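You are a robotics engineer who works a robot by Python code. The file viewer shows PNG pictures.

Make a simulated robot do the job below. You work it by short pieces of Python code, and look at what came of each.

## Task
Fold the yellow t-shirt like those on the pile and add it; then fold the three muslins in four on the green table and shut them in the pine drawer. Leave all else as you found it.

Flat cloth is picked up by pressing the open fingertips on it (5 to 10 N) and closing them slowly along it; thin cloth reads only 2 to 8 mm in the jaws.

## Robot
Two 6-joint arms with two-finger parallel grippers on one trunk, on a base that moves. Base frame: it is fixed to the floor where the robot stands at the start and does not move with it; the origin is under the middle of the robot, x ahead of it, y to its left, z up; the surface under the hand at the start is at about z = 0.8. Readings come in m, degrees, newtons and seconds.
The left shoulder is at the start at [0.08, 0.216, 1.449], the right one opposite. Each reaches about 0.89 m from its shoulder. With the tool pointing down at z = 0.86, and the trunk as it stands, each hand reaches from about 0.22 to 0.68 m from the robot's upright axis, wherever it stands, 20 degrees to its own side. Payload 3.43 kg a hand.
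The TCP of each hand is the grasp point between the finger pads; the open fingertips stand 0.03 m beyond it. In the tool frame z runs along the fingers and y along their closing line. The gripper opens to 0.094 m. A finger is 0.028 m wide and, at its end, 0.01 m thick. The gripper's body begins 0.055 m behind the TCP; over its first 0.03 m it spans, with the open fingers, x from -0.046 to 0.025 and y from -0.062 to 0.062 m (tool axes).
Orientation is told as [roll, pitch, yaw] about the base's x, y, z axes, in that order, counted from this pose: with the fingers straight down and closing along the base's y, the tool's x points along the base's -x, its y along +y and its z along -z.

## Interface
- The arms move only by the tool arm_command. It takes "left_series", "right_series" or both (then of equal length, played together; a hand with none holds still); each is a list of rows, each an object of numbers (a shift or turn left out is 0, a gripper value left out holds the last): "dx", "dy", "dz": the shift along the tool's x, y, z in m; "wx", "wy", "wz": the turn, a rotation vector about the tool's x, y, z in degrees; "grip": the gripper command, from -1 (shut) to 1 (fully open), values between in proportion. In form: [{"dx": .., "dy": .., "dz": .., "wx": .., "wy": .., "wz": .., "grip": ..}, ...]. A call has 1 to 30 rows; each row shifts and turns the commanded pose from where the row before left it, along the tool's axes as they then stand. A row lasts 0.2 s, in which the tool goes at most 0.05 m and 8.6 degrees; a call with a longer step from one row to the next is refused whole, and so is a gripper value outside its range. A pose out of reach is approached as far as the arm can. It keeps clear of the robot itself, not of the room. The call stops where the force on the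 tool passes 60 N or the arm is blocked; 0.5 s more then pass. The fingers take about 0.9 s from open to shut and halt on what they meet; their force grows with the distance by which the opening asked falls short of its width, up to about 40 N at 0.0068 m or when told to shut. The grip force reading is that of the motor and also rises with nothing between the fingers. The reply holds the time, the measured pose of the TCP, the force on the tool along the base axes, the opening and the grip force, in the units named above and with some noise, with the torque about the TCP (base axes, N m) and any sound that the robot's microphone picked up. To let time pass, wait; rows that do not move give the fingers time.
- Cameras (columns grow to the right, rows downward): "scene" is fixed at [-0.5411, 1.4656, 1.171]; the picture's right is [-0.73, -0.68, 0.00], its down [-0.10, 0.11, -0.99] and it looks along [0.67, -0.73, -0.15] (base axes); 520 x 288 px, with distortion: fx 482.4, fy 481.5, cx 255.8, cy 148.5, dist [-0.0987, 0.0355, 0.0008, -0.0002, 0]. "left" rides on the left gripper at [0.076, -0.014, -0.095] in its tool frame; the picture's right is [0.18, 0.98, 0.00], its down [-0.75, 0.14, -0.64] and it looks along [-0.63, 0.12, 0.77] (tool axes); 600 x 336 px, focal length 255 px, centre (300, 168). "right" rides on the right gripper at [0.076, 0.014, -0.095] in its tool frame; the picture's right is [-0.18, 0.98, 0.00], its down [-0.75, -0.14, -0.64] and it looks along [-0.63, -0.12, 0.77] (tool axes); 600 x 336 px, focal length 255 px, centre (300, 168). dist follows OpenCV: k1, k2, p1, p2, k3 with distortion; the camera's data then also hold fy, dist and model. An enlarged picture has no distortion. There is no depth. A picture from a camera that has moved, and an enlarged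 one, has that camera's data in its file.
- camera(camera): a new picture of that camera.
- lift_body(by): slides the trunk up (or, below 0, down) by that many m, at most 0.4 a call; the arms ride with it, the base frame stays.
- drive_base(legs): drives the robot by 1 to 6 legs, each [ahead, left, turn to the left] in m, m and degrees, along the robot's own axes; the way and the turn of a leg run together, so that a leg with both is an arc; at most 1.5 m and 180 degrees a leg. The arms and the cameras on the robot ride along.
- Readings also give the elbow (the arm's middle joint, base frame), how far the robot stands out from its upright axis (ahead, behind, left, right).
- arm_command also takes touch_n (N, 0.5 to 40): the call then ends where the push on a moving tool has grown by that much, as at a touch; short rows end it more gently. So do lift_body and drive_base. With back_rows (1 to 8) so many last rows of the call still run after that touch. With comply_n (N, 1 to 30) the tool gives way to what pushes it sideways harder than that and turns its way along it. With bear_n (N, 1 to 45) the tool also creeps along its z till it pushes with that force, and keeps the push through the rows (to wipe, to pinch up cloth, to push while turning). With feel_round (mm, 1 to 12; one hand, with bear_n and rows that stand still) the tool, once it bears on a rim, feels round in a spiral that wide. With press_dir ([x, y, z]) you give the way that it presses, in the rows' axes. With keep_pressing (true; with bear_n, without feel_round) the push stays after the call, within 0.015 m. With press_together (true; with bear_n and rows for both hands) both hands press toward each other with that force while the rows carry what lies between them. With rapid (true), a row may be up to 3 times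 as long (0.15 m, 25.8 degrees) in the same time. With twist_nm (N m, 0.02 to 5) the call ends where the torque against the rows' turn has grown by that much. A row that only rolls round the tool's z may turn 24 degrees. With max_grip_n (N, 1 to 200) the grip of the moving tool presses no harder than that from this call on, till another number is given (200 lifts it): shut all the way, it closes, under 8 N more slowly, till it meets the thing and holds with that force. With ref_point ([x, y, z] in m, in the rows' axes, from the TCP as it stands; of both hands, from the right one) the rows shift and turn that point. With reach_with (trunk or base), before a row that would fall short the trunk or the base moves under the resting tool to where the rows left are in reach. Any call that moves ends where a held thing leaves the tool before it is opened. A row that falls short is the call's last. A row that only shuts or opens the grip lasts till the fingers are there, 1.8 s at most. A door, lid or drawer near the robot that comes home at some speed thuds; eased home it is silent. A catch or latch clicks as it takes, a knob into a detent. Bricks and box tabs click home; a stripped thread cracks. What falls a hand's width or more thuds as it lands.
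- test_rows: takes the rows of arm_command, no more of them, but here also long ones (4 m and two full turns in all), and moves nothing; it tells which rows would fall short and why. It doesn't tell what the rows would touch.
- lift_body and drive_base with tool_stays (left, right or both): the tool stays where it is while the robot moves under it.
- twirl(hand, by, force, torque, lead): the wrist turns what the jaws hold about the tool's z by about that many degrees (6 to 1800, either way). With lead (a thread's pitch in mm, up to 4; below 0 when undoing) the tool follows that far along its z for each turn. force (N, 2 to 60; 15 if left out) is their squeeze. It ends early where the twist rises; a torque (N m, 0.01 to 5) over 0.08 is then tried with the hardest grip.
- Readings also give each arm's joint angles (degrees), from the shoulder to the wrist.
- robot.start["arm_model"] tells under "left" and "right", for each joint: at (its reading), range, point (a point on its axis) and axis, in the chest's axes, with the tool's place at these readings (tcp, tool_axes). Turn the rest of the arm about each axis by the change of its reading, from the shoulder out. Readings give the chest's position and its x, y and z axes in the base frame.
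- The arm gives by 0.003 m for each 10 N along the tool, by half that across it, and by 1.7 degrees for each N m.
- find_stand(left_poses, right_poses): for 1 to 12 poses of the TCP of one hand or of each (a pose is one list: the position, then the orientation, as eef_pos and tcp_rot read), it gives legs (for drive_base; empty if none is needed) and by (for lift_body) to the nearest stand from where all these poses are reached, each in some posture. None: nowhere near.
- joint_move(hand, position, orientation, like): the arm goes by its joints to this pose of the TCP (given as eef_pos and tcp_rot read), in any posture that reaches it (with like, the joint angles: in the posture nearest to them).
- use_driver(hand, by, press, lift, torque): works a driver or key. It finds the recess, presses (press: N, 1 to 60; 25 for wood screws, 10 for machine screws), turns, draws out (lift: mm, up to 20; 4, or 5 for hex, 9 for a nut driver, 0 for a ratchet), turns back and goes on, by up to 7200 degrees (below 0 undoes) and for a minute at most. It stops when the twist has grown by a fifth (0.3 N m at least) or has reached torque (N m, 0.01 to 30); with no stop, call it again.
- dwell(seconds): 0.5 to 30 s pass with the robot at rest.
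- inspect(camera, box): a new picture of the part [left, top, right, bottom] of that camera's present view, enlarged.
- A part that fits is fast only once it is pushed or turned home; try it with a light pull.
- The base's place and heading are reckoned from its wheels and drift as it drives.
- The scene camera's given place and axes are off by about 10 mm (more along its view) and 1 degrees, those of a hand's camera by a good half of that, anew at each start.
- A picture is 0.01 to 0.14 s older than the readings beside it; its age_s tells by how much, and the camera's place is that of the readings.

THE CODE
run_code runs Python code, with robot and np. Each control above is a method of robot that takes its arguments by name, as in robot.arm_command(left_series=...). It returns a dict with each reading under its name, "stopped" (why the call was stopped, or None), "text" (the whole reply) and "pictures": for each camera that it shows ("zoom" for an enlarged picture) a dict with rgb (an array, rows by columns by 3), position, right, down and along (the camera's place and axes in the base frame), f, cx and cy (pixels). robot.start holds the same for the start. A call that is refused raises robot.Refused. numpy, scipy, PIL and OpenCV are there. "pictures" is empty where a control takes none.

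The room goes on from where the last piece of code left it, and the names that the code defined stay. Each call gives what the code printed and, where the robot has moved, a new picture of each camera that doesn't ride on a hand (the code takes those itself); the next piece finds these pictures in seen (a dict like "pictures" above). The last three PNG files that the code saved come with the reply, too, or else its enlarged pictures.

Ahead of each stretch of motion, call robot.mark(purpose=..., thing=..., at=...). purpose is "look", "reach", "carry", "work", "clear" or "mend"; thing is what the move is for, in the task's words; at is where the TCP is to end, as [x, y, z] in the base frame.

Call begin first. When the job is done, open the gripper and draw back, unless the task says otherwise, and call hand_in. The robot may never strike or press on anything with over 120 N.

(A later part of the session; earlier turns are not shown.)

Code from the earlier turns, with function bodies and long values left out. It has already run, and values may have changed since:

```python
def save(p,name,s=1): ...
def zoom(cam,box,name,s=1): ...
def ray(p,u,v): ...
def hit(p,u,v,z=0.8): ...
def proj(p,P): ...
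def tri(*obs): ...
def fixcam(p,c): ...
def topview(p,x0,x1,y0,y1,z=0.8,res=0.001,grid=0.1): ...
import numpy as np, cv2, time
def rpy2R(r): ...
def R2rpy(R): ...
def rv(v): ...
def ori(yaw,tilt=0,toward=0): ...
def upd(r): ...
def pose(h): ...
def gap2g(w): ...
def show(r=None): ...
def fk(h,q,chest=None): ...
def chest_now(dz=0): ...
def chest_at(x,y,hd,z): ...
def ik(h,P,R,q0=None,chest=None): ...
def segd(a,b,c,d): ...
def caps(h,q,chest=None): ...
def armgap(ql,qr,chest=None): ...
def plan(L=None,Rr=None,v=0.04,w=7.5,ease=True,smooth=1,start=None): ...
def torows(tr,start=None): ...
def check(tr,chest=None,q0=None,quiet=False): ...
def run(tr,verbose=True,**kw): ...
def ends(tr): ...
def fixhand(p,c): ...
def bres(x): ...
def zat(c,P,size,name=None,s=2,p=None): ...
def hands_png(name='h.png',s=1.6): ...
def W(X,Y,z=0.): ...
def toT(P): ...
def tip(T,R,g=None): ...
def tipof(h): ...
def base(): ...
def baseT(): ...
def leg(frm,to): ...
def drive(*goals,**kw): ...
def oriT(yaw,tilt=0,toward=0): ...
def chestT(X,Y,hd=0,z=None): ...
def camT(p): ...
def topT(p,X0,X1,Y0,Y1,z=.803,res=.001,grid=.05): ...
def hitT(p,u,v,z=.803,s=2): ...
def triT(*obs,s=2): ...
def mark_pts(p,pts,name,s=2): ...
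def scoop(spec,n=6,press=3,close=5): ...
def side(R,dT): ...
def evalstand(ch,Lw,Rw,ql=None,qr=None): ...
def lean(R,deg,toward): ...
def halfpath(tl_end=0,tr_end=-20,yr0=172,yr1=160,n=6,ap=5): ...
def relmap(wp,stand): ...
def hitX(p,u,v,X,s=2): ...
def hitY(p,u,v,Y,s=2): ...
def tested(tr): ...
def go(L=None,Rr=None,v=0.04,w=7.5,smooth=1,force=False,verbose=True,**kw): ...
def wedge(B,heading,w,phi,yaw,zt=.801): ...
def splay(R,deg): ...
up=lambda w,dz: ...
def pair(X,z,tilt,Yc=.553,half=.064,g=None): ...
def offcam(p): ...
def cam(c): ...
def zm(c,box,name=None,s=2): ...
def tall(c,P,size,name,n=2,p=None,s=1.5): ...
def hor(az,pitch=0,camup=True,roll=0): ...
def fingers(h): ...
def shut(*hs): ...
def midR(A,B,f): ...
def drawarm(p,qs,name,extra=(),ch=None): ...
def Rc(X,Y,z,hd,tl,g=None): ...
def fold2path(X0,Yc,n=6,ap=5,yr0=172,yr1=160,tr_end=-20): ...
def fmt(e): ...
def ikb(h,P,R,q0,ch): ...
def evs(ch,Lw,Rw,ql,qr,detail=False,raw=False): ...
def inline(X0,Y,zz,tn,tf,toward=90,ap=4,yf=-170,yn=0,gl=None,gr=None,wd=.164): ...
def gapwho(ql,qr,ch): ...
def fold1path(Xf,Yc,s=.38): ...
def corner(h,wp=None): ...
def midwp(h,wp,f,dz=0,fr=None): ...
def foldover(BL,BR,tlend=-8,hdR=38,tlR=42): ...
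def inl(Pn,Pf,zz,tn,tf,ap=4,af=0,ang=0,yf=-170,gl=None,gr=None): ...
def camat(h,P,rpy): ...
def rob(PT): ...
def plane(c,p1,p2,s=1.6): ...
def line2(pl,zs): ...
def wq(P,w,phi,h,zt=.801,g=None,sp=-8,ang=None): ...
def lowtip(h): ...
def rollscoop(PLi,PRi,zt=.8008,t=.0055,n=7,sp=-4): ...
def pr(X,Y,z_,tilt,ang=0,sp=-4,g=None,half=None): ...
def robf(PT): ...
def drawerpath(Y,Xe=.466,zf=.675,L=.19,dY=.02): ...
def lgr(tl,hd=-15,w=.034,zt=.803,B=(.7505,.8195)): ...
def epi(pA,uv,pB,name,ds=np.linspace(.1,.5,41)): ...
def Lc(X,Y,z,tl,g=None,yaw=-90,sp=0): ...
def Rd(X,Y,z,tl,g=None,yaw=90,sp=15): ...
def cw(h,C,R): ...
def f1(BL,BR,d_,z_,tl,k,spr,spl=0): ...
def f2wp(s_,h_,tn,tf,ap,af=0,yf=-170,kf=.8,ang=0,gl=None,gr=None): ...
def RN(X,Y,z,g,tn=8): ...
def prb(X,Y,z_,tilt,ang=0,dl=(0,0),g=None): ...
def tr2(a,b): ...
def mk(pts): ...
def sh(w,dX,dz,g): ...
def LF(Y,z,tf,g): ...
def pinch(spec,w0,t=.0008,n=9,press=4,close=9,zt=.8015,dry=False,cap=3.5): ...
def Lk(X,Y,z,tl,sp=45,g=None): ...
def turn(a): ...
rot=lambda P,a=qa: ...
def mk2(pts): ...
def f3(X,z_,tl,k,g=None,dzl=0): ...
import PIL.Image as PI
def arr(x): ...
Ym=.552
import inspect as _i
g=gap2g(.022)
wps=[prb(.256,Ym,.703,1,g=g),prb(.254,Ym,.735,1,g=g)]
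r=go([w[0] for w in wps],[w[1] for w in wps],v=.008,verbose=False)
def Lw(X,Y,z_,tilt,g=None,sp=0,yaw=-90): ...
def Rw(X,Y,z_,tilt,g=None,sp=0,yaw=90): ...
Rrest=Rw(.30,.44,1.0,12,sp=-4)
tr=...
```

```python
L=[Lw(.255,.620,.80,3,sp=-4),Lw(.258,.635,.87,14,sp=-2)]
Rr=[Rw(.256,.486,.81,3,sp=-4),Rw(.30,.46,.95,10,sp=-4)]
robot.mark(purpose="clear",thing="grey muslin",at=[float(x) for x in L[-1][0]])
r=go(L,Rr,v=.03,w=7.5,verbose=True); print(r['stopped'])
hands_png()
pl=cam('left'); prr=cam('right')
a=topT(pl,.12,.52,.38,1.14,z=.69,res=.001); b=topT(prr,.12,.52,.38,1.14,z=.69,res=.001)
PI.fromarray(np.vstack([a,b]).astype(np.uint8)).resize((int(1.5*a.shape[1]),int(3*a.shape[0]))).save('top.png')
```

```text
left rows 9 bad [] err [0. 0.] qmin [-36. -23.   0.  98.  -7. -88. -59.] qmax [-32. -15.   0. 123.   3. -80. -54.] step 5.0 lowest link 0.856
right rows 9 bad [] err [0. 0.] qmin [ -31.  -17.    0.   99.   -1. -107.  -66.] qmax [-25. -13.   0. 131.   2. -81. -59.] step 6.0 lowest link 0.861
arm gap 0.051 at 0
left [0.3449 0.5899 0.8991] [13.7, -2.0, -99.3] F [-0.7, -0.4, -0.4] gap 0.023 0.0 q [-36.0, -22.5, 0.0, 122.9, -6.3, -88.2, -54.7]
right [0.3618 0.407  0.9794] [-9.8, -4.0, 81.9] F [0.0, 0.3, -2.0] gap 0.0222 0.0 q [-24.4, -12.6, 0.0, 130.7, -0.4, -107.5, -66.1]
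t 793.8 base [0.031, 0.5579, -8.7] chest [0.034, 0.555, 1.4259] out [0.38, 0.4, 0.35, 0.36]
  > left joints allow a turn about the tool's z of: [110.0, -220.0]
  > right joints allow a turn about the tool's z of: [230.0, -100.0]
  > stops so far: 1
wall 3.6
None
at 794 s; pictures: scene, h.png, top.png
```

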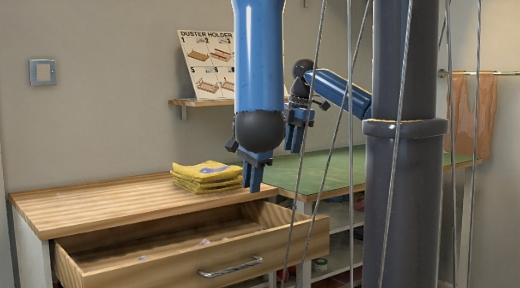

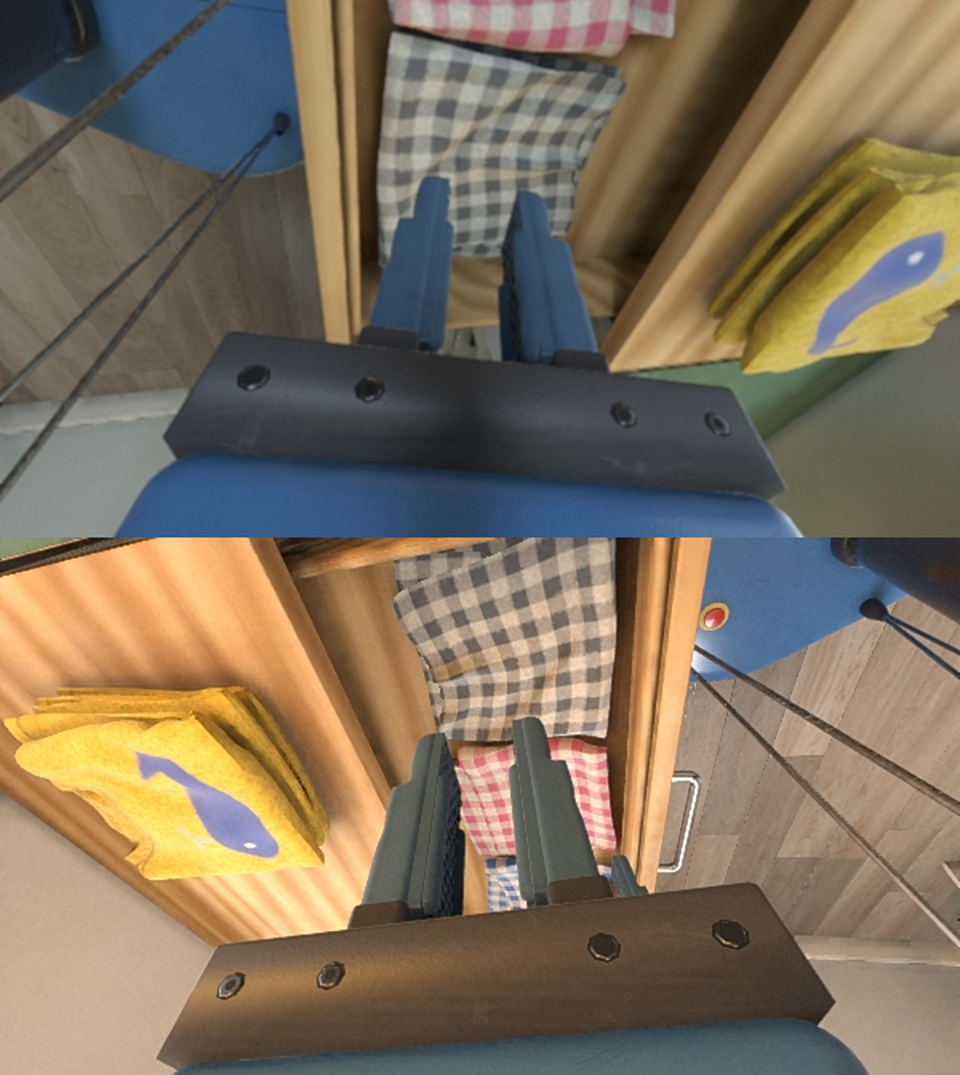

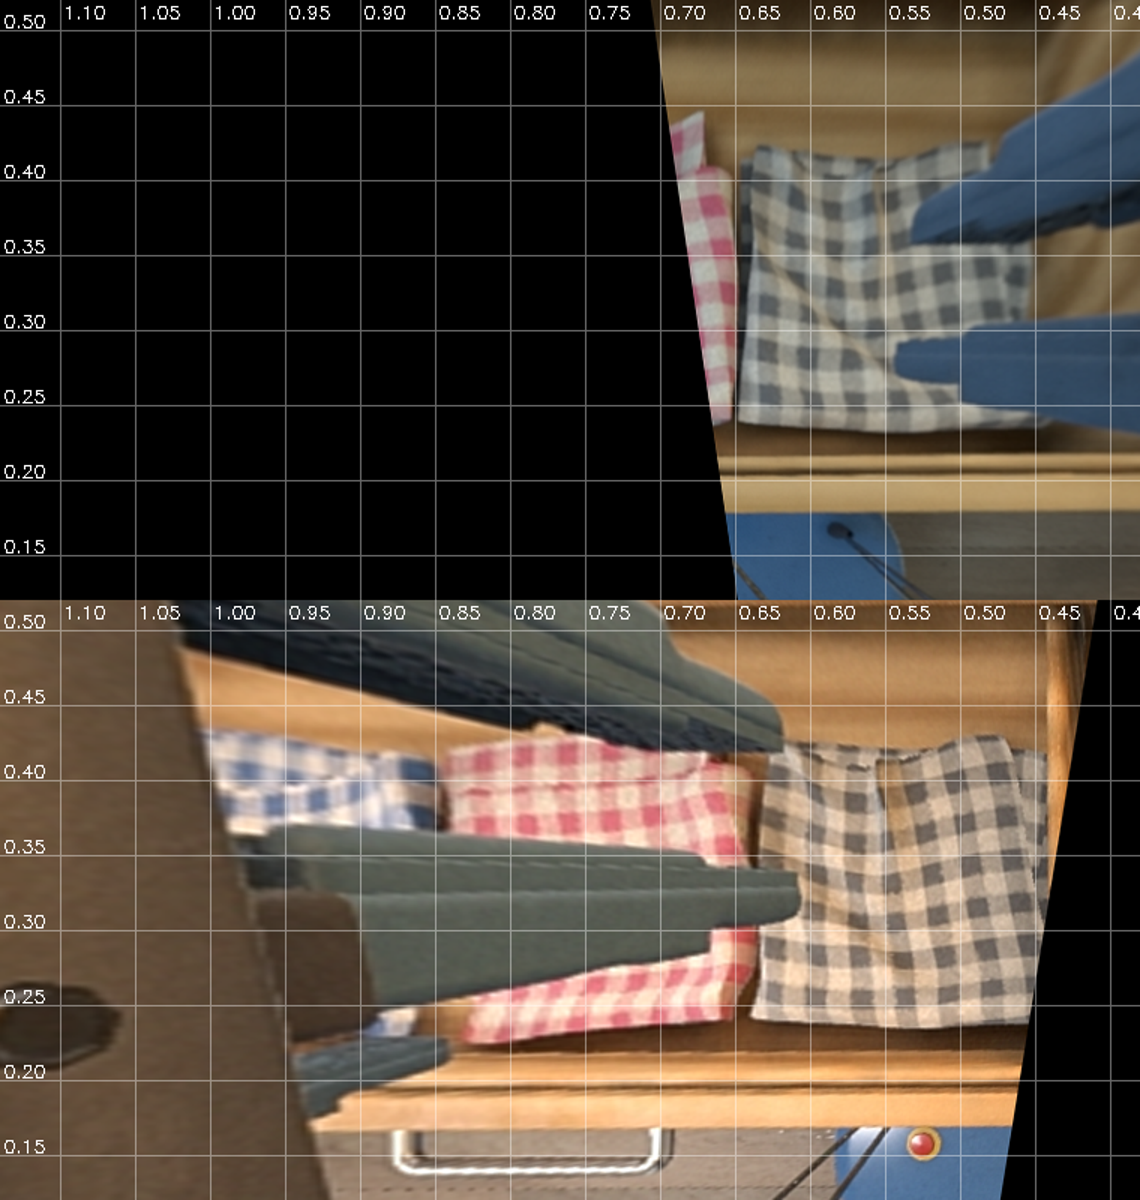

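```python
a=topT(pl,.12,.52,.38,.90,z=.768,res=.001); b=topT(prr,.12,.52,.38,.90,z=.768,res=.001)
c=topT(prr,.10,.30,.60,.92,z=.714,res=.0005)
PI.fromarray(np.hstack([a,b]).astype(np.uint8)).save('top.png'); PI.fromarray(c.astype(np.uint8)).save('top2.png')
def shiftw(w,dX,dz=0): return (w[0]+W(dX,0,0)-W(0,0,0)+np.array([0,0,dz]),)+tuple(w[1:])
print(W(0,0,0))
Rnow=(np.array(pose('right')[0]),pose('right')[1])
for back in (.04,.06,.08,.10):
  for t0,t1 in ((22,45),(26,50)):
    Yp=.64
    L=[Lw(.15,Yp,.80,t0),Lw(.165,Yp,.722,t0),Lw(.33,Yp,.72,(t0+t1)/2+2),Lw(.475,Yp,.715,t1)]
    L=[shiftw(w,back) for w in L]
    tr=plan(L,None,.04,8,smooth=1); print('back',back,'tilt',t0,t1); check(tr)
    try: print(tested(tr)[:300])
    except Exception as e: print(e)
```

```text
[0. 0. 0.]
back 0.04 tilt 22 45
left rows 14 bad [] err [0. 0.] qmin [-58. -31.   0.  52. -43. -80. -47.] qmax [-22.   8.   0. 121. -10. -23. -25.] step 10.0 lowest link 0.772
arm gap 0.111 at 0
every row is in reach
back 0.04 tilt 26 50
left rows 14 bad [] err [0. 0.] qmin [-63. -32.   0.  48. -64. -79. -45.] qmax [-23.   8.   0. 121. -12. -19. -12.] step 13.0 lowest link 0.763
arm gap 0.113 at 0
left hand would fall short: row 4 (row 4: the arm would meet the robot's body; short by 0.021 m and 1.0 degrees; another posture of the arm reaches the last pose; with reach_with the robot looks for a place from which the rows are in reach)
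back 0.06 tilt 22 45
left rows 13 bad [] err [0. 0.] qmin [-52. -29.   0.  46. -45. -79. -47.] qmax [-21.  12.   0. 120. -11. -21. -32.] step 9.0 lowest link 0.772
arm gap 0.11 at 0
every row is in reach
back 0.06 tilt 26 50
left rows 13 bad [] err [0. 0.] qmin [-56. -30.   0.  43. -68. -78. -45.] qmax [-22.  12.   0. 120. -13. -18.  -9.] step 12.0 lowest link 0.763
arm gap 0.112 at 0
every row is in reach
back 0.08 tilt 22 45
left rows 13 bad [] err [0. 0.] qmin [-47. -28.   0.  39. -48. -78. -48.] qmax [-20.  17.   0. 118. -11. -19. -29.] step 10.0 lowest link 0.772
arm gap 0.107 at 0
every row is in reach
back 0.08 tilt 26 50
left rows 13 bad [] err [0. 0.] qmin [-51. -29.   0.  35. -76. -77. -46.] qmax [-20.  17.   0. 118. -13. -16.  -1.] step 16.0 lowest link 0.763
arm gap 0.11 at 0
every row is in reach
back 0.1 tilt 22 45
left rows 13 bad [] err [0. 0.] qmin [-43. -26.   0.  30. -57. -78. -49.] qmax [-19.  22.   0. 117. -11. -16. -20.] step 12.0 lowest link 0.772
arm gap 0.103 at 0
every row is in reach
back 0.1 tilt 26 50
left rows 13 bad [] err [0. 0.] qmin [-46. -27.   0.  23. -95. -76. -47.] qmax [-19.  24.   0. 117. -13. -15.  18.] step 24.0 lowest link 0.763
arm gap 0.106 at 0
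every row is in reach
at 794 s; pictures: scene, top.png, top2.png
```

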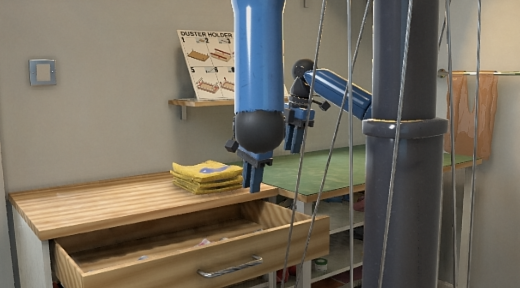

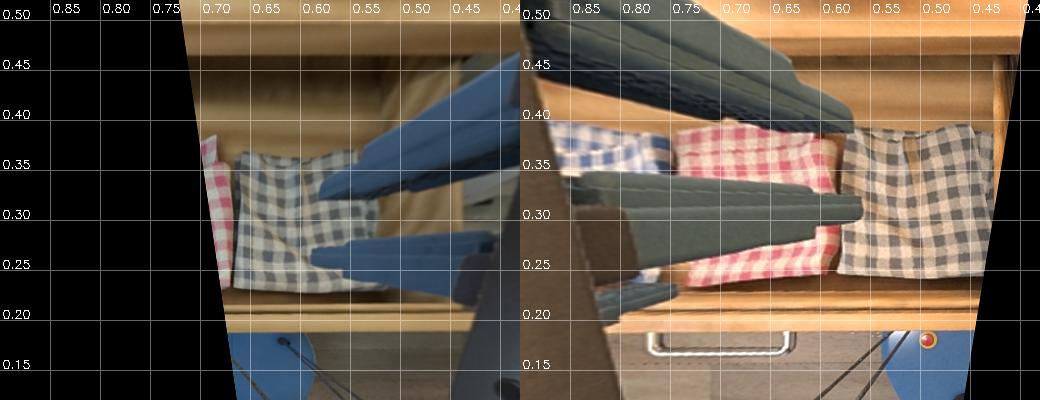

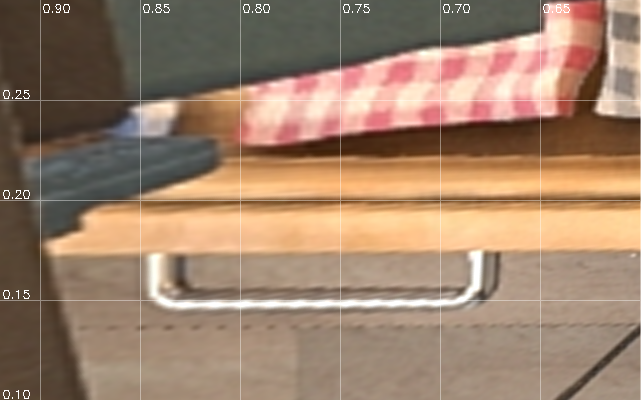

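```python
robot.mark(purpose="reach",thing="pine drawer",at=[float(x) for x in Lw(.168,.64,.72,22)[0]])
b=baseT()
r=drive((b[0]-.07,b[1],0)); print(r['stopped'])
pl=cam('left'); prr=cam('right')
a=topT(pl,.10,.52,.38,.90,z=.768,res=.001); b_=topT(prr,.10,.52,.38,.90,z=.768,res=.001)
PI.fromarray(np.hstack([a,b_]).astype(np.uint8)).save('top.png')
print(toT(tipof('left')), toT(tipof('right')))
```

```text
left [0.2721 0.6016 0.9004] [13.8, -2.0, -99.3] F [-1.4, -1.0, -0.8] gap 0.023 0.1 q [-36.1, -22.5, 0.0, 123.1, -6.3, -88.2, -54.7]
right [0.2883 0.4178 0.9798] [-10.1, -4.2, 81.9] F [-0.1, 0.6, -0.6] gap 0.0222 0.1 q [-24.1, -13.0, 0.0, 130.9, -0.1, -107.1, -66.2]
t 795.4 base [-0.0427, 0.5656, -8.8] chest [-0.0397, 0.5666, 1.426] out [0.38, 0.38, 0.35, 0.36]
  > stops so far: 1
baseT [-0.1278  0.5526 -0.1   ]
None
[0.1851 0.6347 0.8713] [0.227  0.4588 0.9503]
at 795 s; pictures: scene, top.png
```

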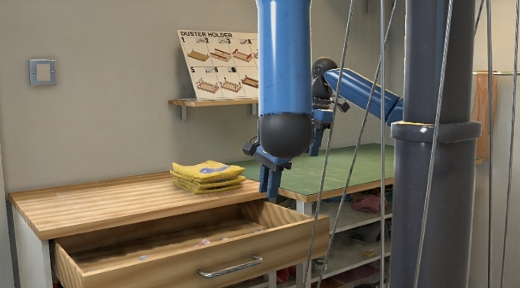

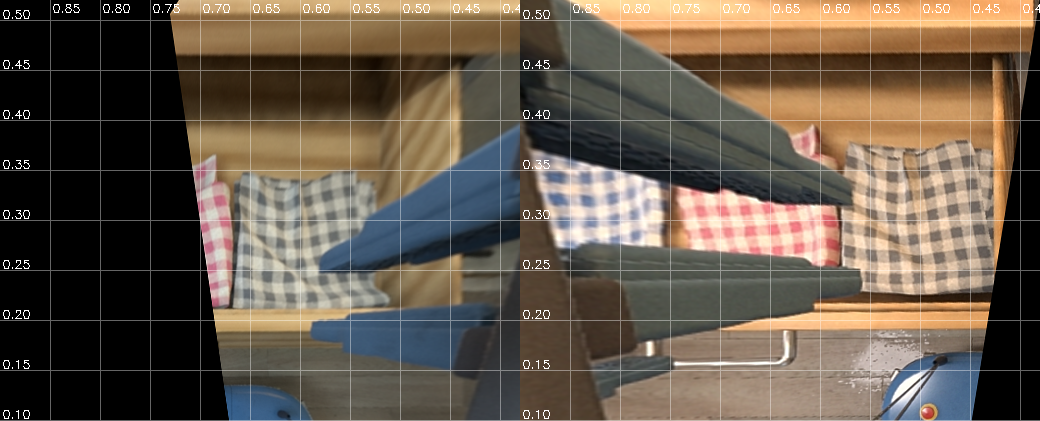

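```python
Yp=.635
L1=[Lw(.158,Yp,.80,21,g=-1),Lw(.168,Yp,.722,23,g=-1)]
L2=[Lw(.32,Yp,.718,34,g=-1),Lw(.435,Yp,.714,43,g=-1)]
tr=plan(L1+L2+[Lw(.475,Yp,.714,43,g=-1)],None,.03,7.5,smooth=1); check(tr); print(tested(tr))
robot.mark(purpose="reach",thing="pine drawer",at=[float(x) for x in L1[-1][0]])
r=go(L1,None,v=.03,w=7.5,verbose=True); print(r['stopped'])
print(toT(tipof('left')))
hands_png()
```

```text
left rows 17 bad [] err [0. 0.] qmin [-49. -27.   0.  41. -42. -81. -50.] qmax [-21.  16.   0. 119.  -9. -21. -34.] step 8.0 lowest link 0.774
arm gap 0.104 at 0
every row is in reach
left rows 7 bad [] err [0. 0.] qmin [-49. -27.   0.  94. -20. -82. -50.] qmax [-40. -23.   0. 120.  -9. -57. -33.] step 6.0 lowest link 0.809
arm gap 0.104 at 0
left [0.2524 0.6032 0.7486] [23.2, 0.0, -98.7] F [-0.5, -1.8, 0.5] gap 0.0 30.8 q [-48.6, -22.9, 0.0, 93.4, -20.7, -56.6, -32.0]
right [0.2906 0.4175 0.9792] [-10.0, -4.2, 81.9] F [0.9, 1.2, -1.0] gap 0.0222 0.2 q [-24.1, -13.0, 0.0, 130.9, -0.1, -107.1, -66.2]
t 797.2 base [-0.0427, 0.5656, -8.8] chest [-0.0367, 0.5661, 1.4259] out [0.38, 0.38, 0.37, 0.36]
  > left joints allow a turn about the tool's z of: [140.0, -200.0]
  > stops so far: 1
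wall 1.9
None
[0.1701 0.6344 0.721 ]
at 797 s; pictures: scene, h.png
```

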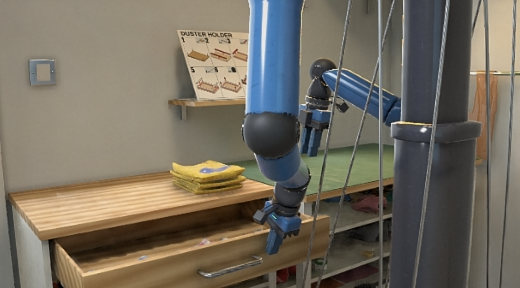

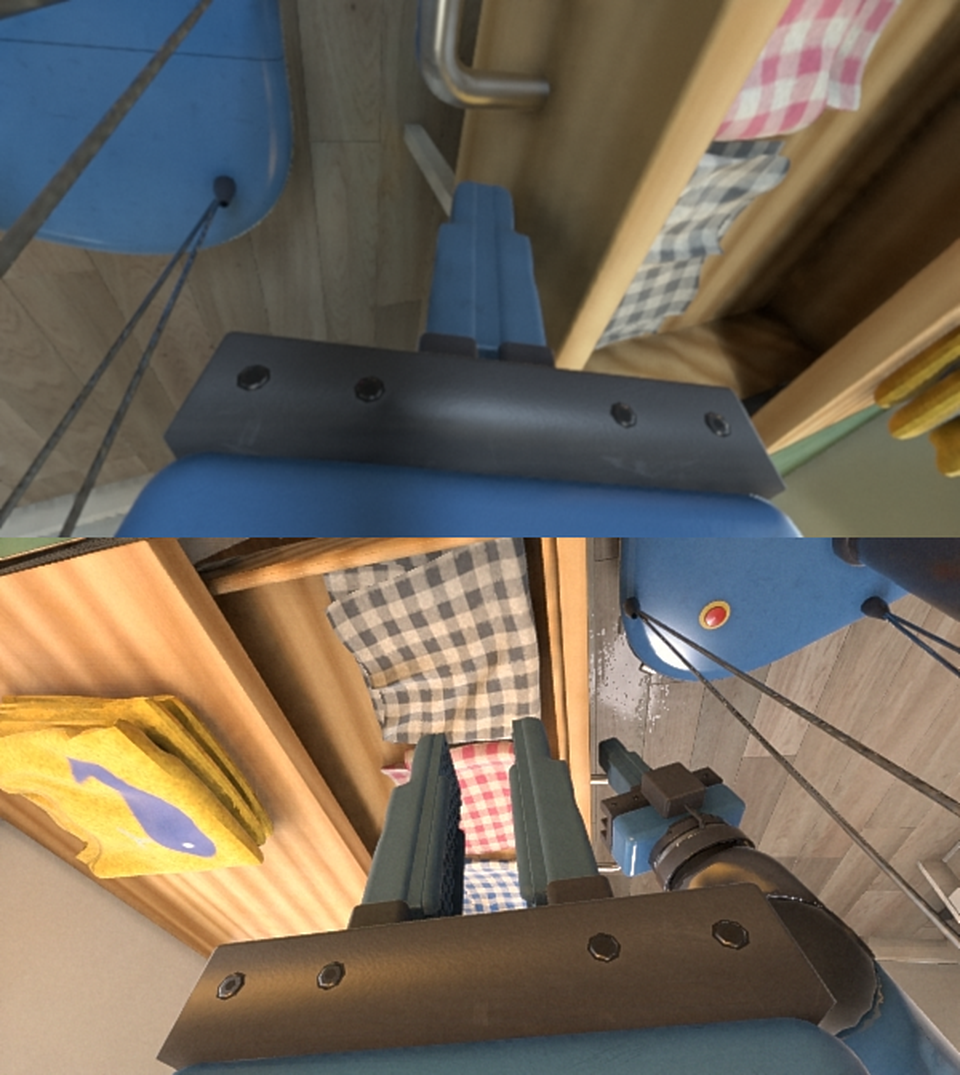

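```python
steps=[.004,.005,.007,.010,.014,.018,.021,.022,.022,.022,.022,.022,.020,.018,.015,.012,.008,.004]
Xs=.169+np.cumsum(steps); print(Xs[-1])
rows=[]
for X in Xs:
    s=(X-.169)/(.435-.169)
    rows.append(Lw(X,Yp,.721-.007*s,23+20*min(1,s),g=-1))
tr={'left':rows}; check(tr); t=tested(tr); print(t)
assert 'short' not in t
robot.mark(purpose="work",thing="pine drawer",at=[float(x) for x in Lw(.46,Yp,.714,43)[0]])
r=run(tr,True); print(r['stopped']); print(r['text'][-600:])
print(toT(tipof('left')))
hands_png()
```

```text
0.43499999999999994
left rows 18 bad [] err [0. 0.] qmin [-48. -23.   0.  54. -38. -56. -44.] qmax [-23.   7.   0.  93. -21. -25. -33.] step 4.0 lowest link 0.774
arm gap 0.118 at 11
every row is in reach
left [0.5053 0.566  0.735 ] [42.5, -0.1, -98.5] F [-6.1, -1.8, 1.4] gap 0.0 30.4 q [-22.8, 7.4, 0.0, 53.8, -37.2, -25.8, -38.2]
right [0.2906 0.4175 0.9792] [-10.0, -4.2, 81.9] F [1.0, 1.2, -1.1] gap 0.0222 0.1 q [-24.1, -13.0, 0.0, 130.9, -0.1, -107.1, -66.2]
t 801.2 base [-0.0427, 0.5656, -8.8] chest [-0.0367, 0.5663, 1.4259] out [0.56, 0.38, 0.35, 0.36]
  > left joints allow a turn about the tool's z of: [130.0, -210.0]
  > stops so far: 1
wall 5.4
None
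]
right_tcp_rot: [-10.0, -4.2, 81.9]
right_wrist_force: [1.0, 1.2, -1.1]
right_torque: [-0.18, 0.19, 0.03]
right_finger_gap: 0.0222
right_finger_force: 0.1
right_joint angles: [-24.1, -13.0, 0.0, 130.9, -0.1, -107.1, -66.2]
right_elbow: [-0.034, 0.329, 1.065]
left joints allow a turn about the tool's z of: [130.0, -210.0]
trunk travel left (down, up): [-0.758, 0.082]
robot x, y, heading: [-0.0427, 0.5656, -8.8]
stands out: [0.56, 0.38, 0.35, 0.36]
chest position: [-0.0367, 0.5663, 1.4259]
chest axes: [[0.9883, -0.1524, 0.0002], [0.1524, 0.9883, -0.0001], [-0.0002, 0.0001, 1.0]]
stops so far: 1
[0.4341 0.636  0.7129]
at 801 s; pictures: scene, h.png
```

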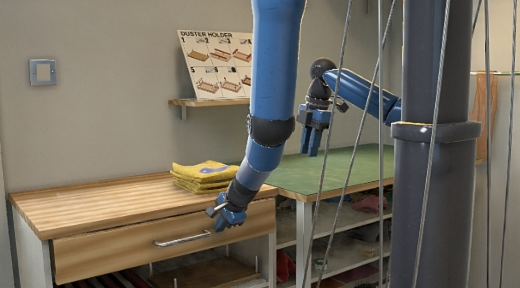

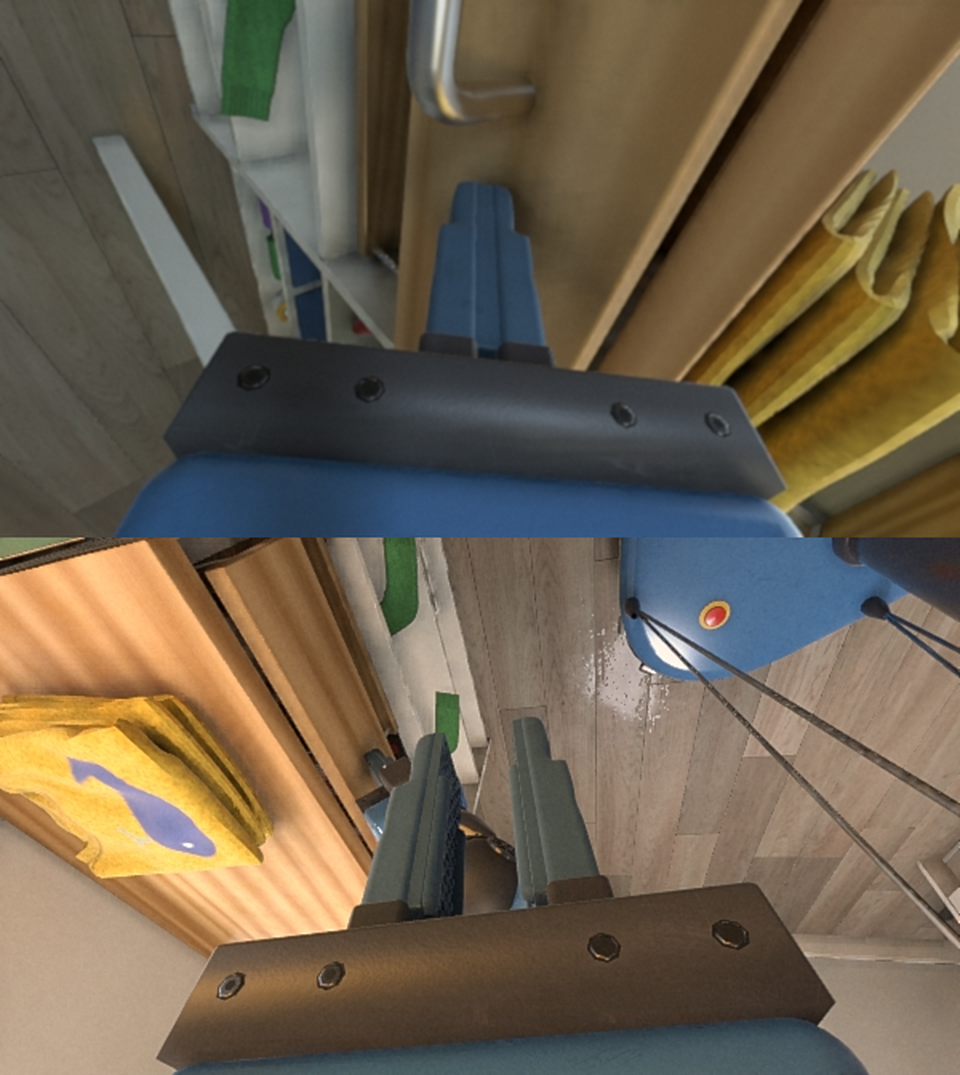

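```python
rows=[Lw(X,Yp,.714,43,g=-1) for X in np.r_[np.arange(.439,.4551,.004),np.arange(.457,.4731,.002)]]
tr={'left':rows}; t=tested(tr); print(t)
assert 'short' not in t
r=run(tr,True,touch_n=10); print(r['stopped']); print(r['text'][:500])
print(toT(tipof('left')))
hands_png()
```

```text
every row is in reach
STOPPED: stopped in row 12 (left hand): the force on the tool changed by as much as was asked; the commanded pose now lies on the row's line, as far along as the tool got
left [0.5299 0.5616 0.7353] [42.8, 0.2, -98.6] F [-4.1, -0.7, -0.1] gap 0.0 31.3 q [-21.5, 12.2, 0.0, 47.1, -39.2, -23.6, -37.0]
right [0.2904 0.4175 0.9793] [-10.0, -4.2, 81.9] F [0.4, 1.0, -1.1] gap 0.0222 0.1 q [-24.1, -13.0, 0.0, 130.9, -0.1, -107.1, -66.2]
t 804.0 base [-0.0424, 0.5655, -8.8] chest [-0.037, 0.5663, 1.426] out [0.59, 0.38, 0.35, 0.36]
  > left joints allow a turn about the tool's z of: [130.0, -210.0]
  > heard: thud
  > stops so far: 1
  > stopped in row 12 (left hand): the force on the tool changed by as much as was asked; the commanded pose now lies on the row's line, as far along as the tool got
wall 3.7
stopped in row 12 (left hand): the force on the tool changed by as much as was asked; the commanded pose now lies on the row's line, as far along as the tool got
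time_s: 804.0
left_eef_pos: [0.5299, 0.5616, 0.7353]
left_tcp_rot: [42.8, 0.2, -98.6]
left_wrist_force: [-4.1, -0.7, -0.1]
left_torque: [-0.03, -0.03, -0.03]
left_finger_gap: 0.0
left_finger_force: 31.3
left_joint angles: [-21.5, 12.2, 0.0, 47.1, -39.2, -23.6, -37.0]
left_elbow: [0.173, 0.71, 1.08]
right_eef_pos: [0.2904, 0.4175, 0.9793]
right_tcp_rot: [-10.0, -4.2, 81.9]
right_wrist_force: [0.4, 1.0, -1.1]
right_torque: [-0.27, 0.17, -0.05]
right_finger_gap: 0.0222
right_finger_force: 0.1
right
[0.4592 0.6354 0.7133]
at 804 s; pictures: scene, h.png
```

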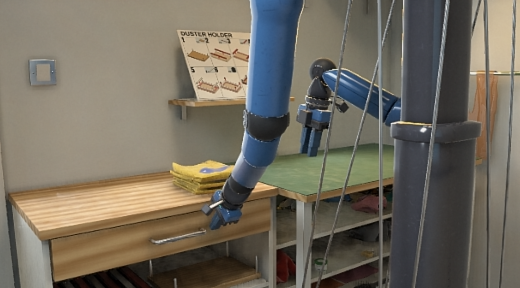

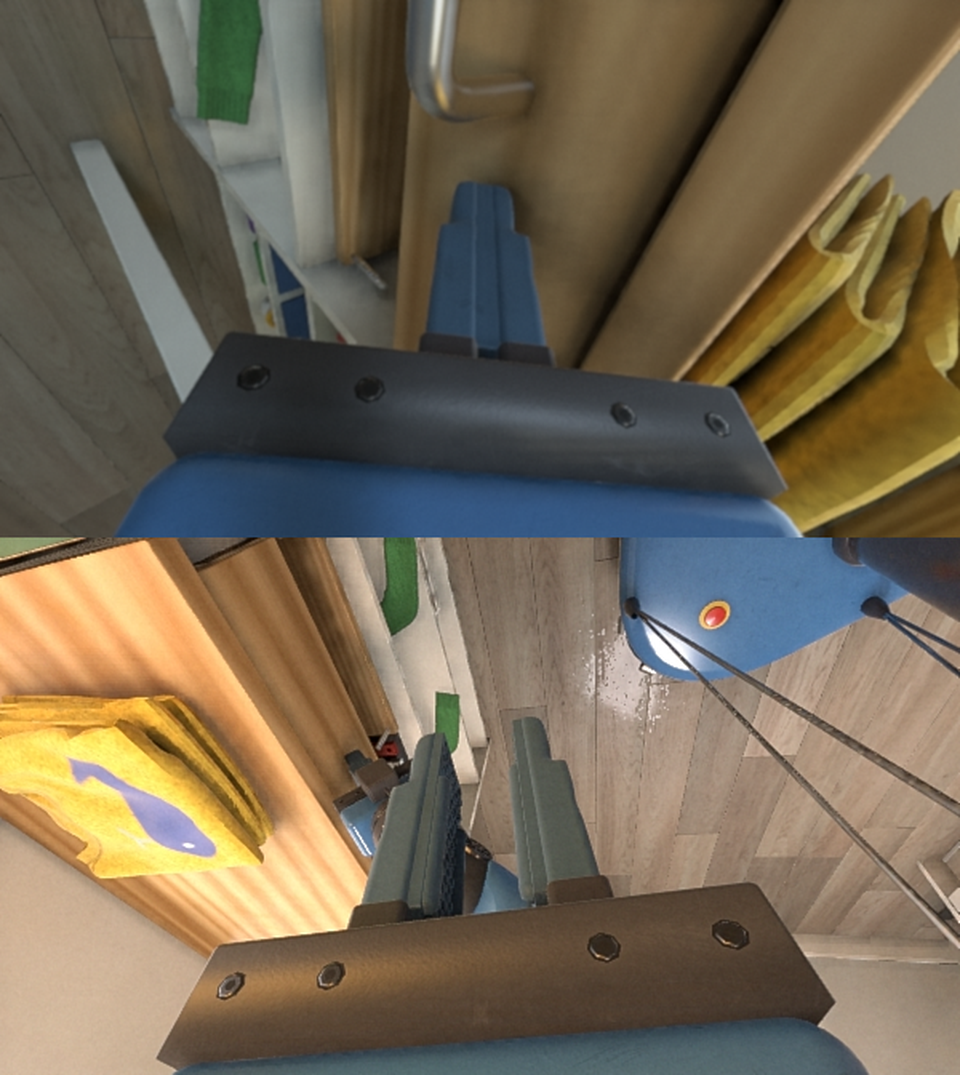

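```python
L=[Lw(.41,Yp,.735,41,g=-1),Lw(.31,.68,.83,26,g=0.3),Lw(.25,.74,.95,10,g=1)]
pR,RR_=pose('right')[:2]
Rr=[(np.array(pR),RR_,gap2g(.022)),(np.array(pR),RR_,0.3),(np.array(pR),RR_,1)]
robot.mark(purpose="clear",thing="pine drawer",at=[float(x) for x in L[-1][0]])
r=go(L,Rr,v=.035,w=7.5,verbose=True); print(r['stopped'])
hands_png()
sc=cam('scene'); s0=robot.start['pictures']['scene']
im=np.vstack([np.asarray(s0['rgb']),np.asarray(sc['rgb'])]).astype(np.uint8)
PI.fromarray(im).resize((1040,1152),PI.LANCZOS).save('cmp.png')
zz=zm('scene',[0,130,300,288],'zz.png')
```

```text
left rows 11 bad [] err [0. 0.] qmin [ -24.  -15.    0.   61.  -31. -108.  -84.] qmax [ -7.   5.   0. 131.  -1. -30. -45.] step 12.0 lowest link 0.791
right rows 11 bad [] err [0. 0.] qmin [ -24.  -13.    0.  131.   -0. -107.  -66.] qmax [ -24.  -13.    0.  131.   -0. -107.  -66.] step 0.0 lowest link 1.01
arm gap 0.119 at 1
left [0.3541 0.6953 0.9787] [10.7, 0.0, -99.1] F [-1.0, 0.0, -0.4] gap 0.0917 0.1 q [-6.5, -13.5, 0.0, 131.3, -1.2, -107.2, -84.3]
right [0.2909 0.4178 0.9785] [-9.9, -4.3, 81.9] F [0.6, 1.1, -0.8] gap 0.092 0.1 q [-24.1, -12.9, 0.0, 130.8, 0.0, -107.1, -66.2]
t 806.6 base [-0.0427, 0.5656, -8.8] chest [-0.0363, 0.5661, 1.4259] out [0.43, 0.38, 0.35, 0.36]
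  > left joints allow a turn about the tool's z of: [80.0, -250.0]
  > right joints allow a turn about the tool's z of: [230.0, -100.0]
  > stops so far: 1
wall 3.0
None
at 807 s; pictures: scene, h.png, cmp.png, zz.png
```

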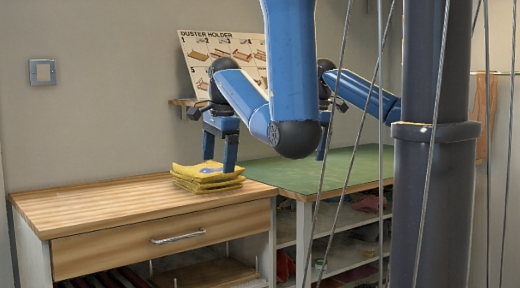

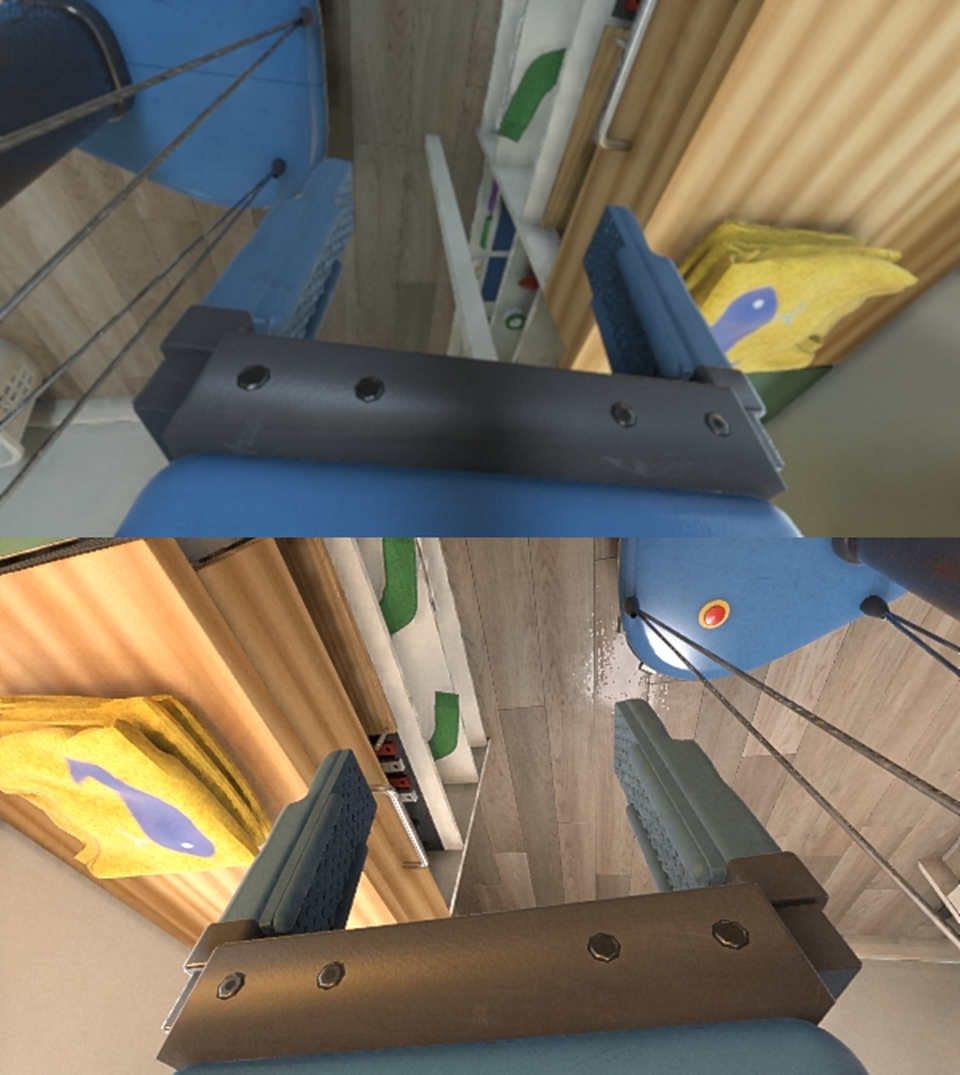

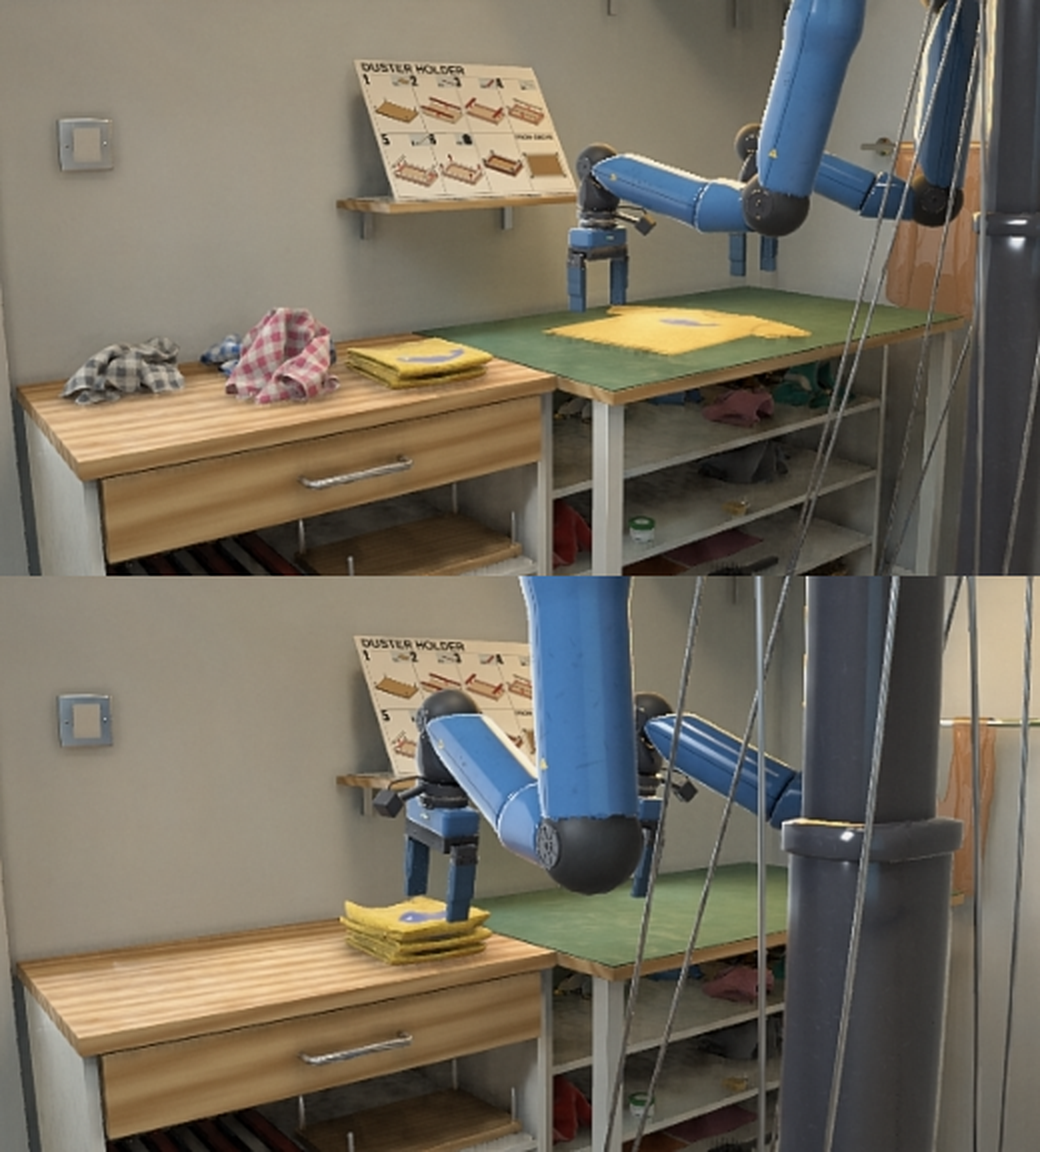

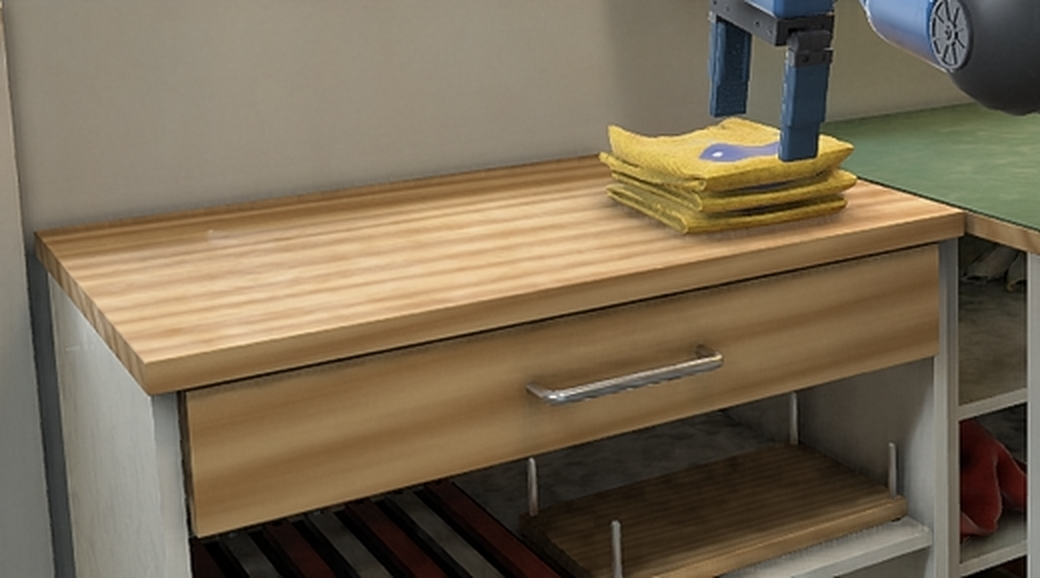

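```python
import cv2
A=cv2.cvtColor(np.asarray(s0['rgb']).astype(np.uint8),cv2.COLOR_RGB2GRAY).astype(np.float32)
B=cv2.cvtColor(np.asarray(sc['rgb']).astype(np.uint8),cv2.COLOR_RGB2GRAY).astype(np.float32)
for nm,(x0,y0,x1,y1) in dict(handle=(144,222,212,250),panel_corner=(44,240,70,286),switch=(22,52,62,92),card=(174,26,260,50)).items():
    wm=np.eye(2,3,dtype=np.float32)
    try:
        cc,wm=cv2.findTransformECC(A[y0:y1,x0:x1],B[y0:y1,x0:x1],wm,cv2.MOTION_TRANSLATION,(3,100,1e-6),None,3); print(nm,round(cc,3),wm[:,2].round(2),'px')
    except Exception as e: print(nm,'fail')
print(toT(tipof('left')),toT(tipof('right')))
```

```text
handle 0.97 [-0.2  -0.11] px
panel_corner 0.999 [-0.01 -0.03] px
switch 0.625 [ 0.07 -0.23] px
card 0.997 [-0.01  0.01] px
[0.2504 0.7408 0.9492] [0.2295 0.4593 0.949 ]
at 807 s; pictures: none, as the robot has not moved
```

Request:
hand_in()

```text
Handed in.
```

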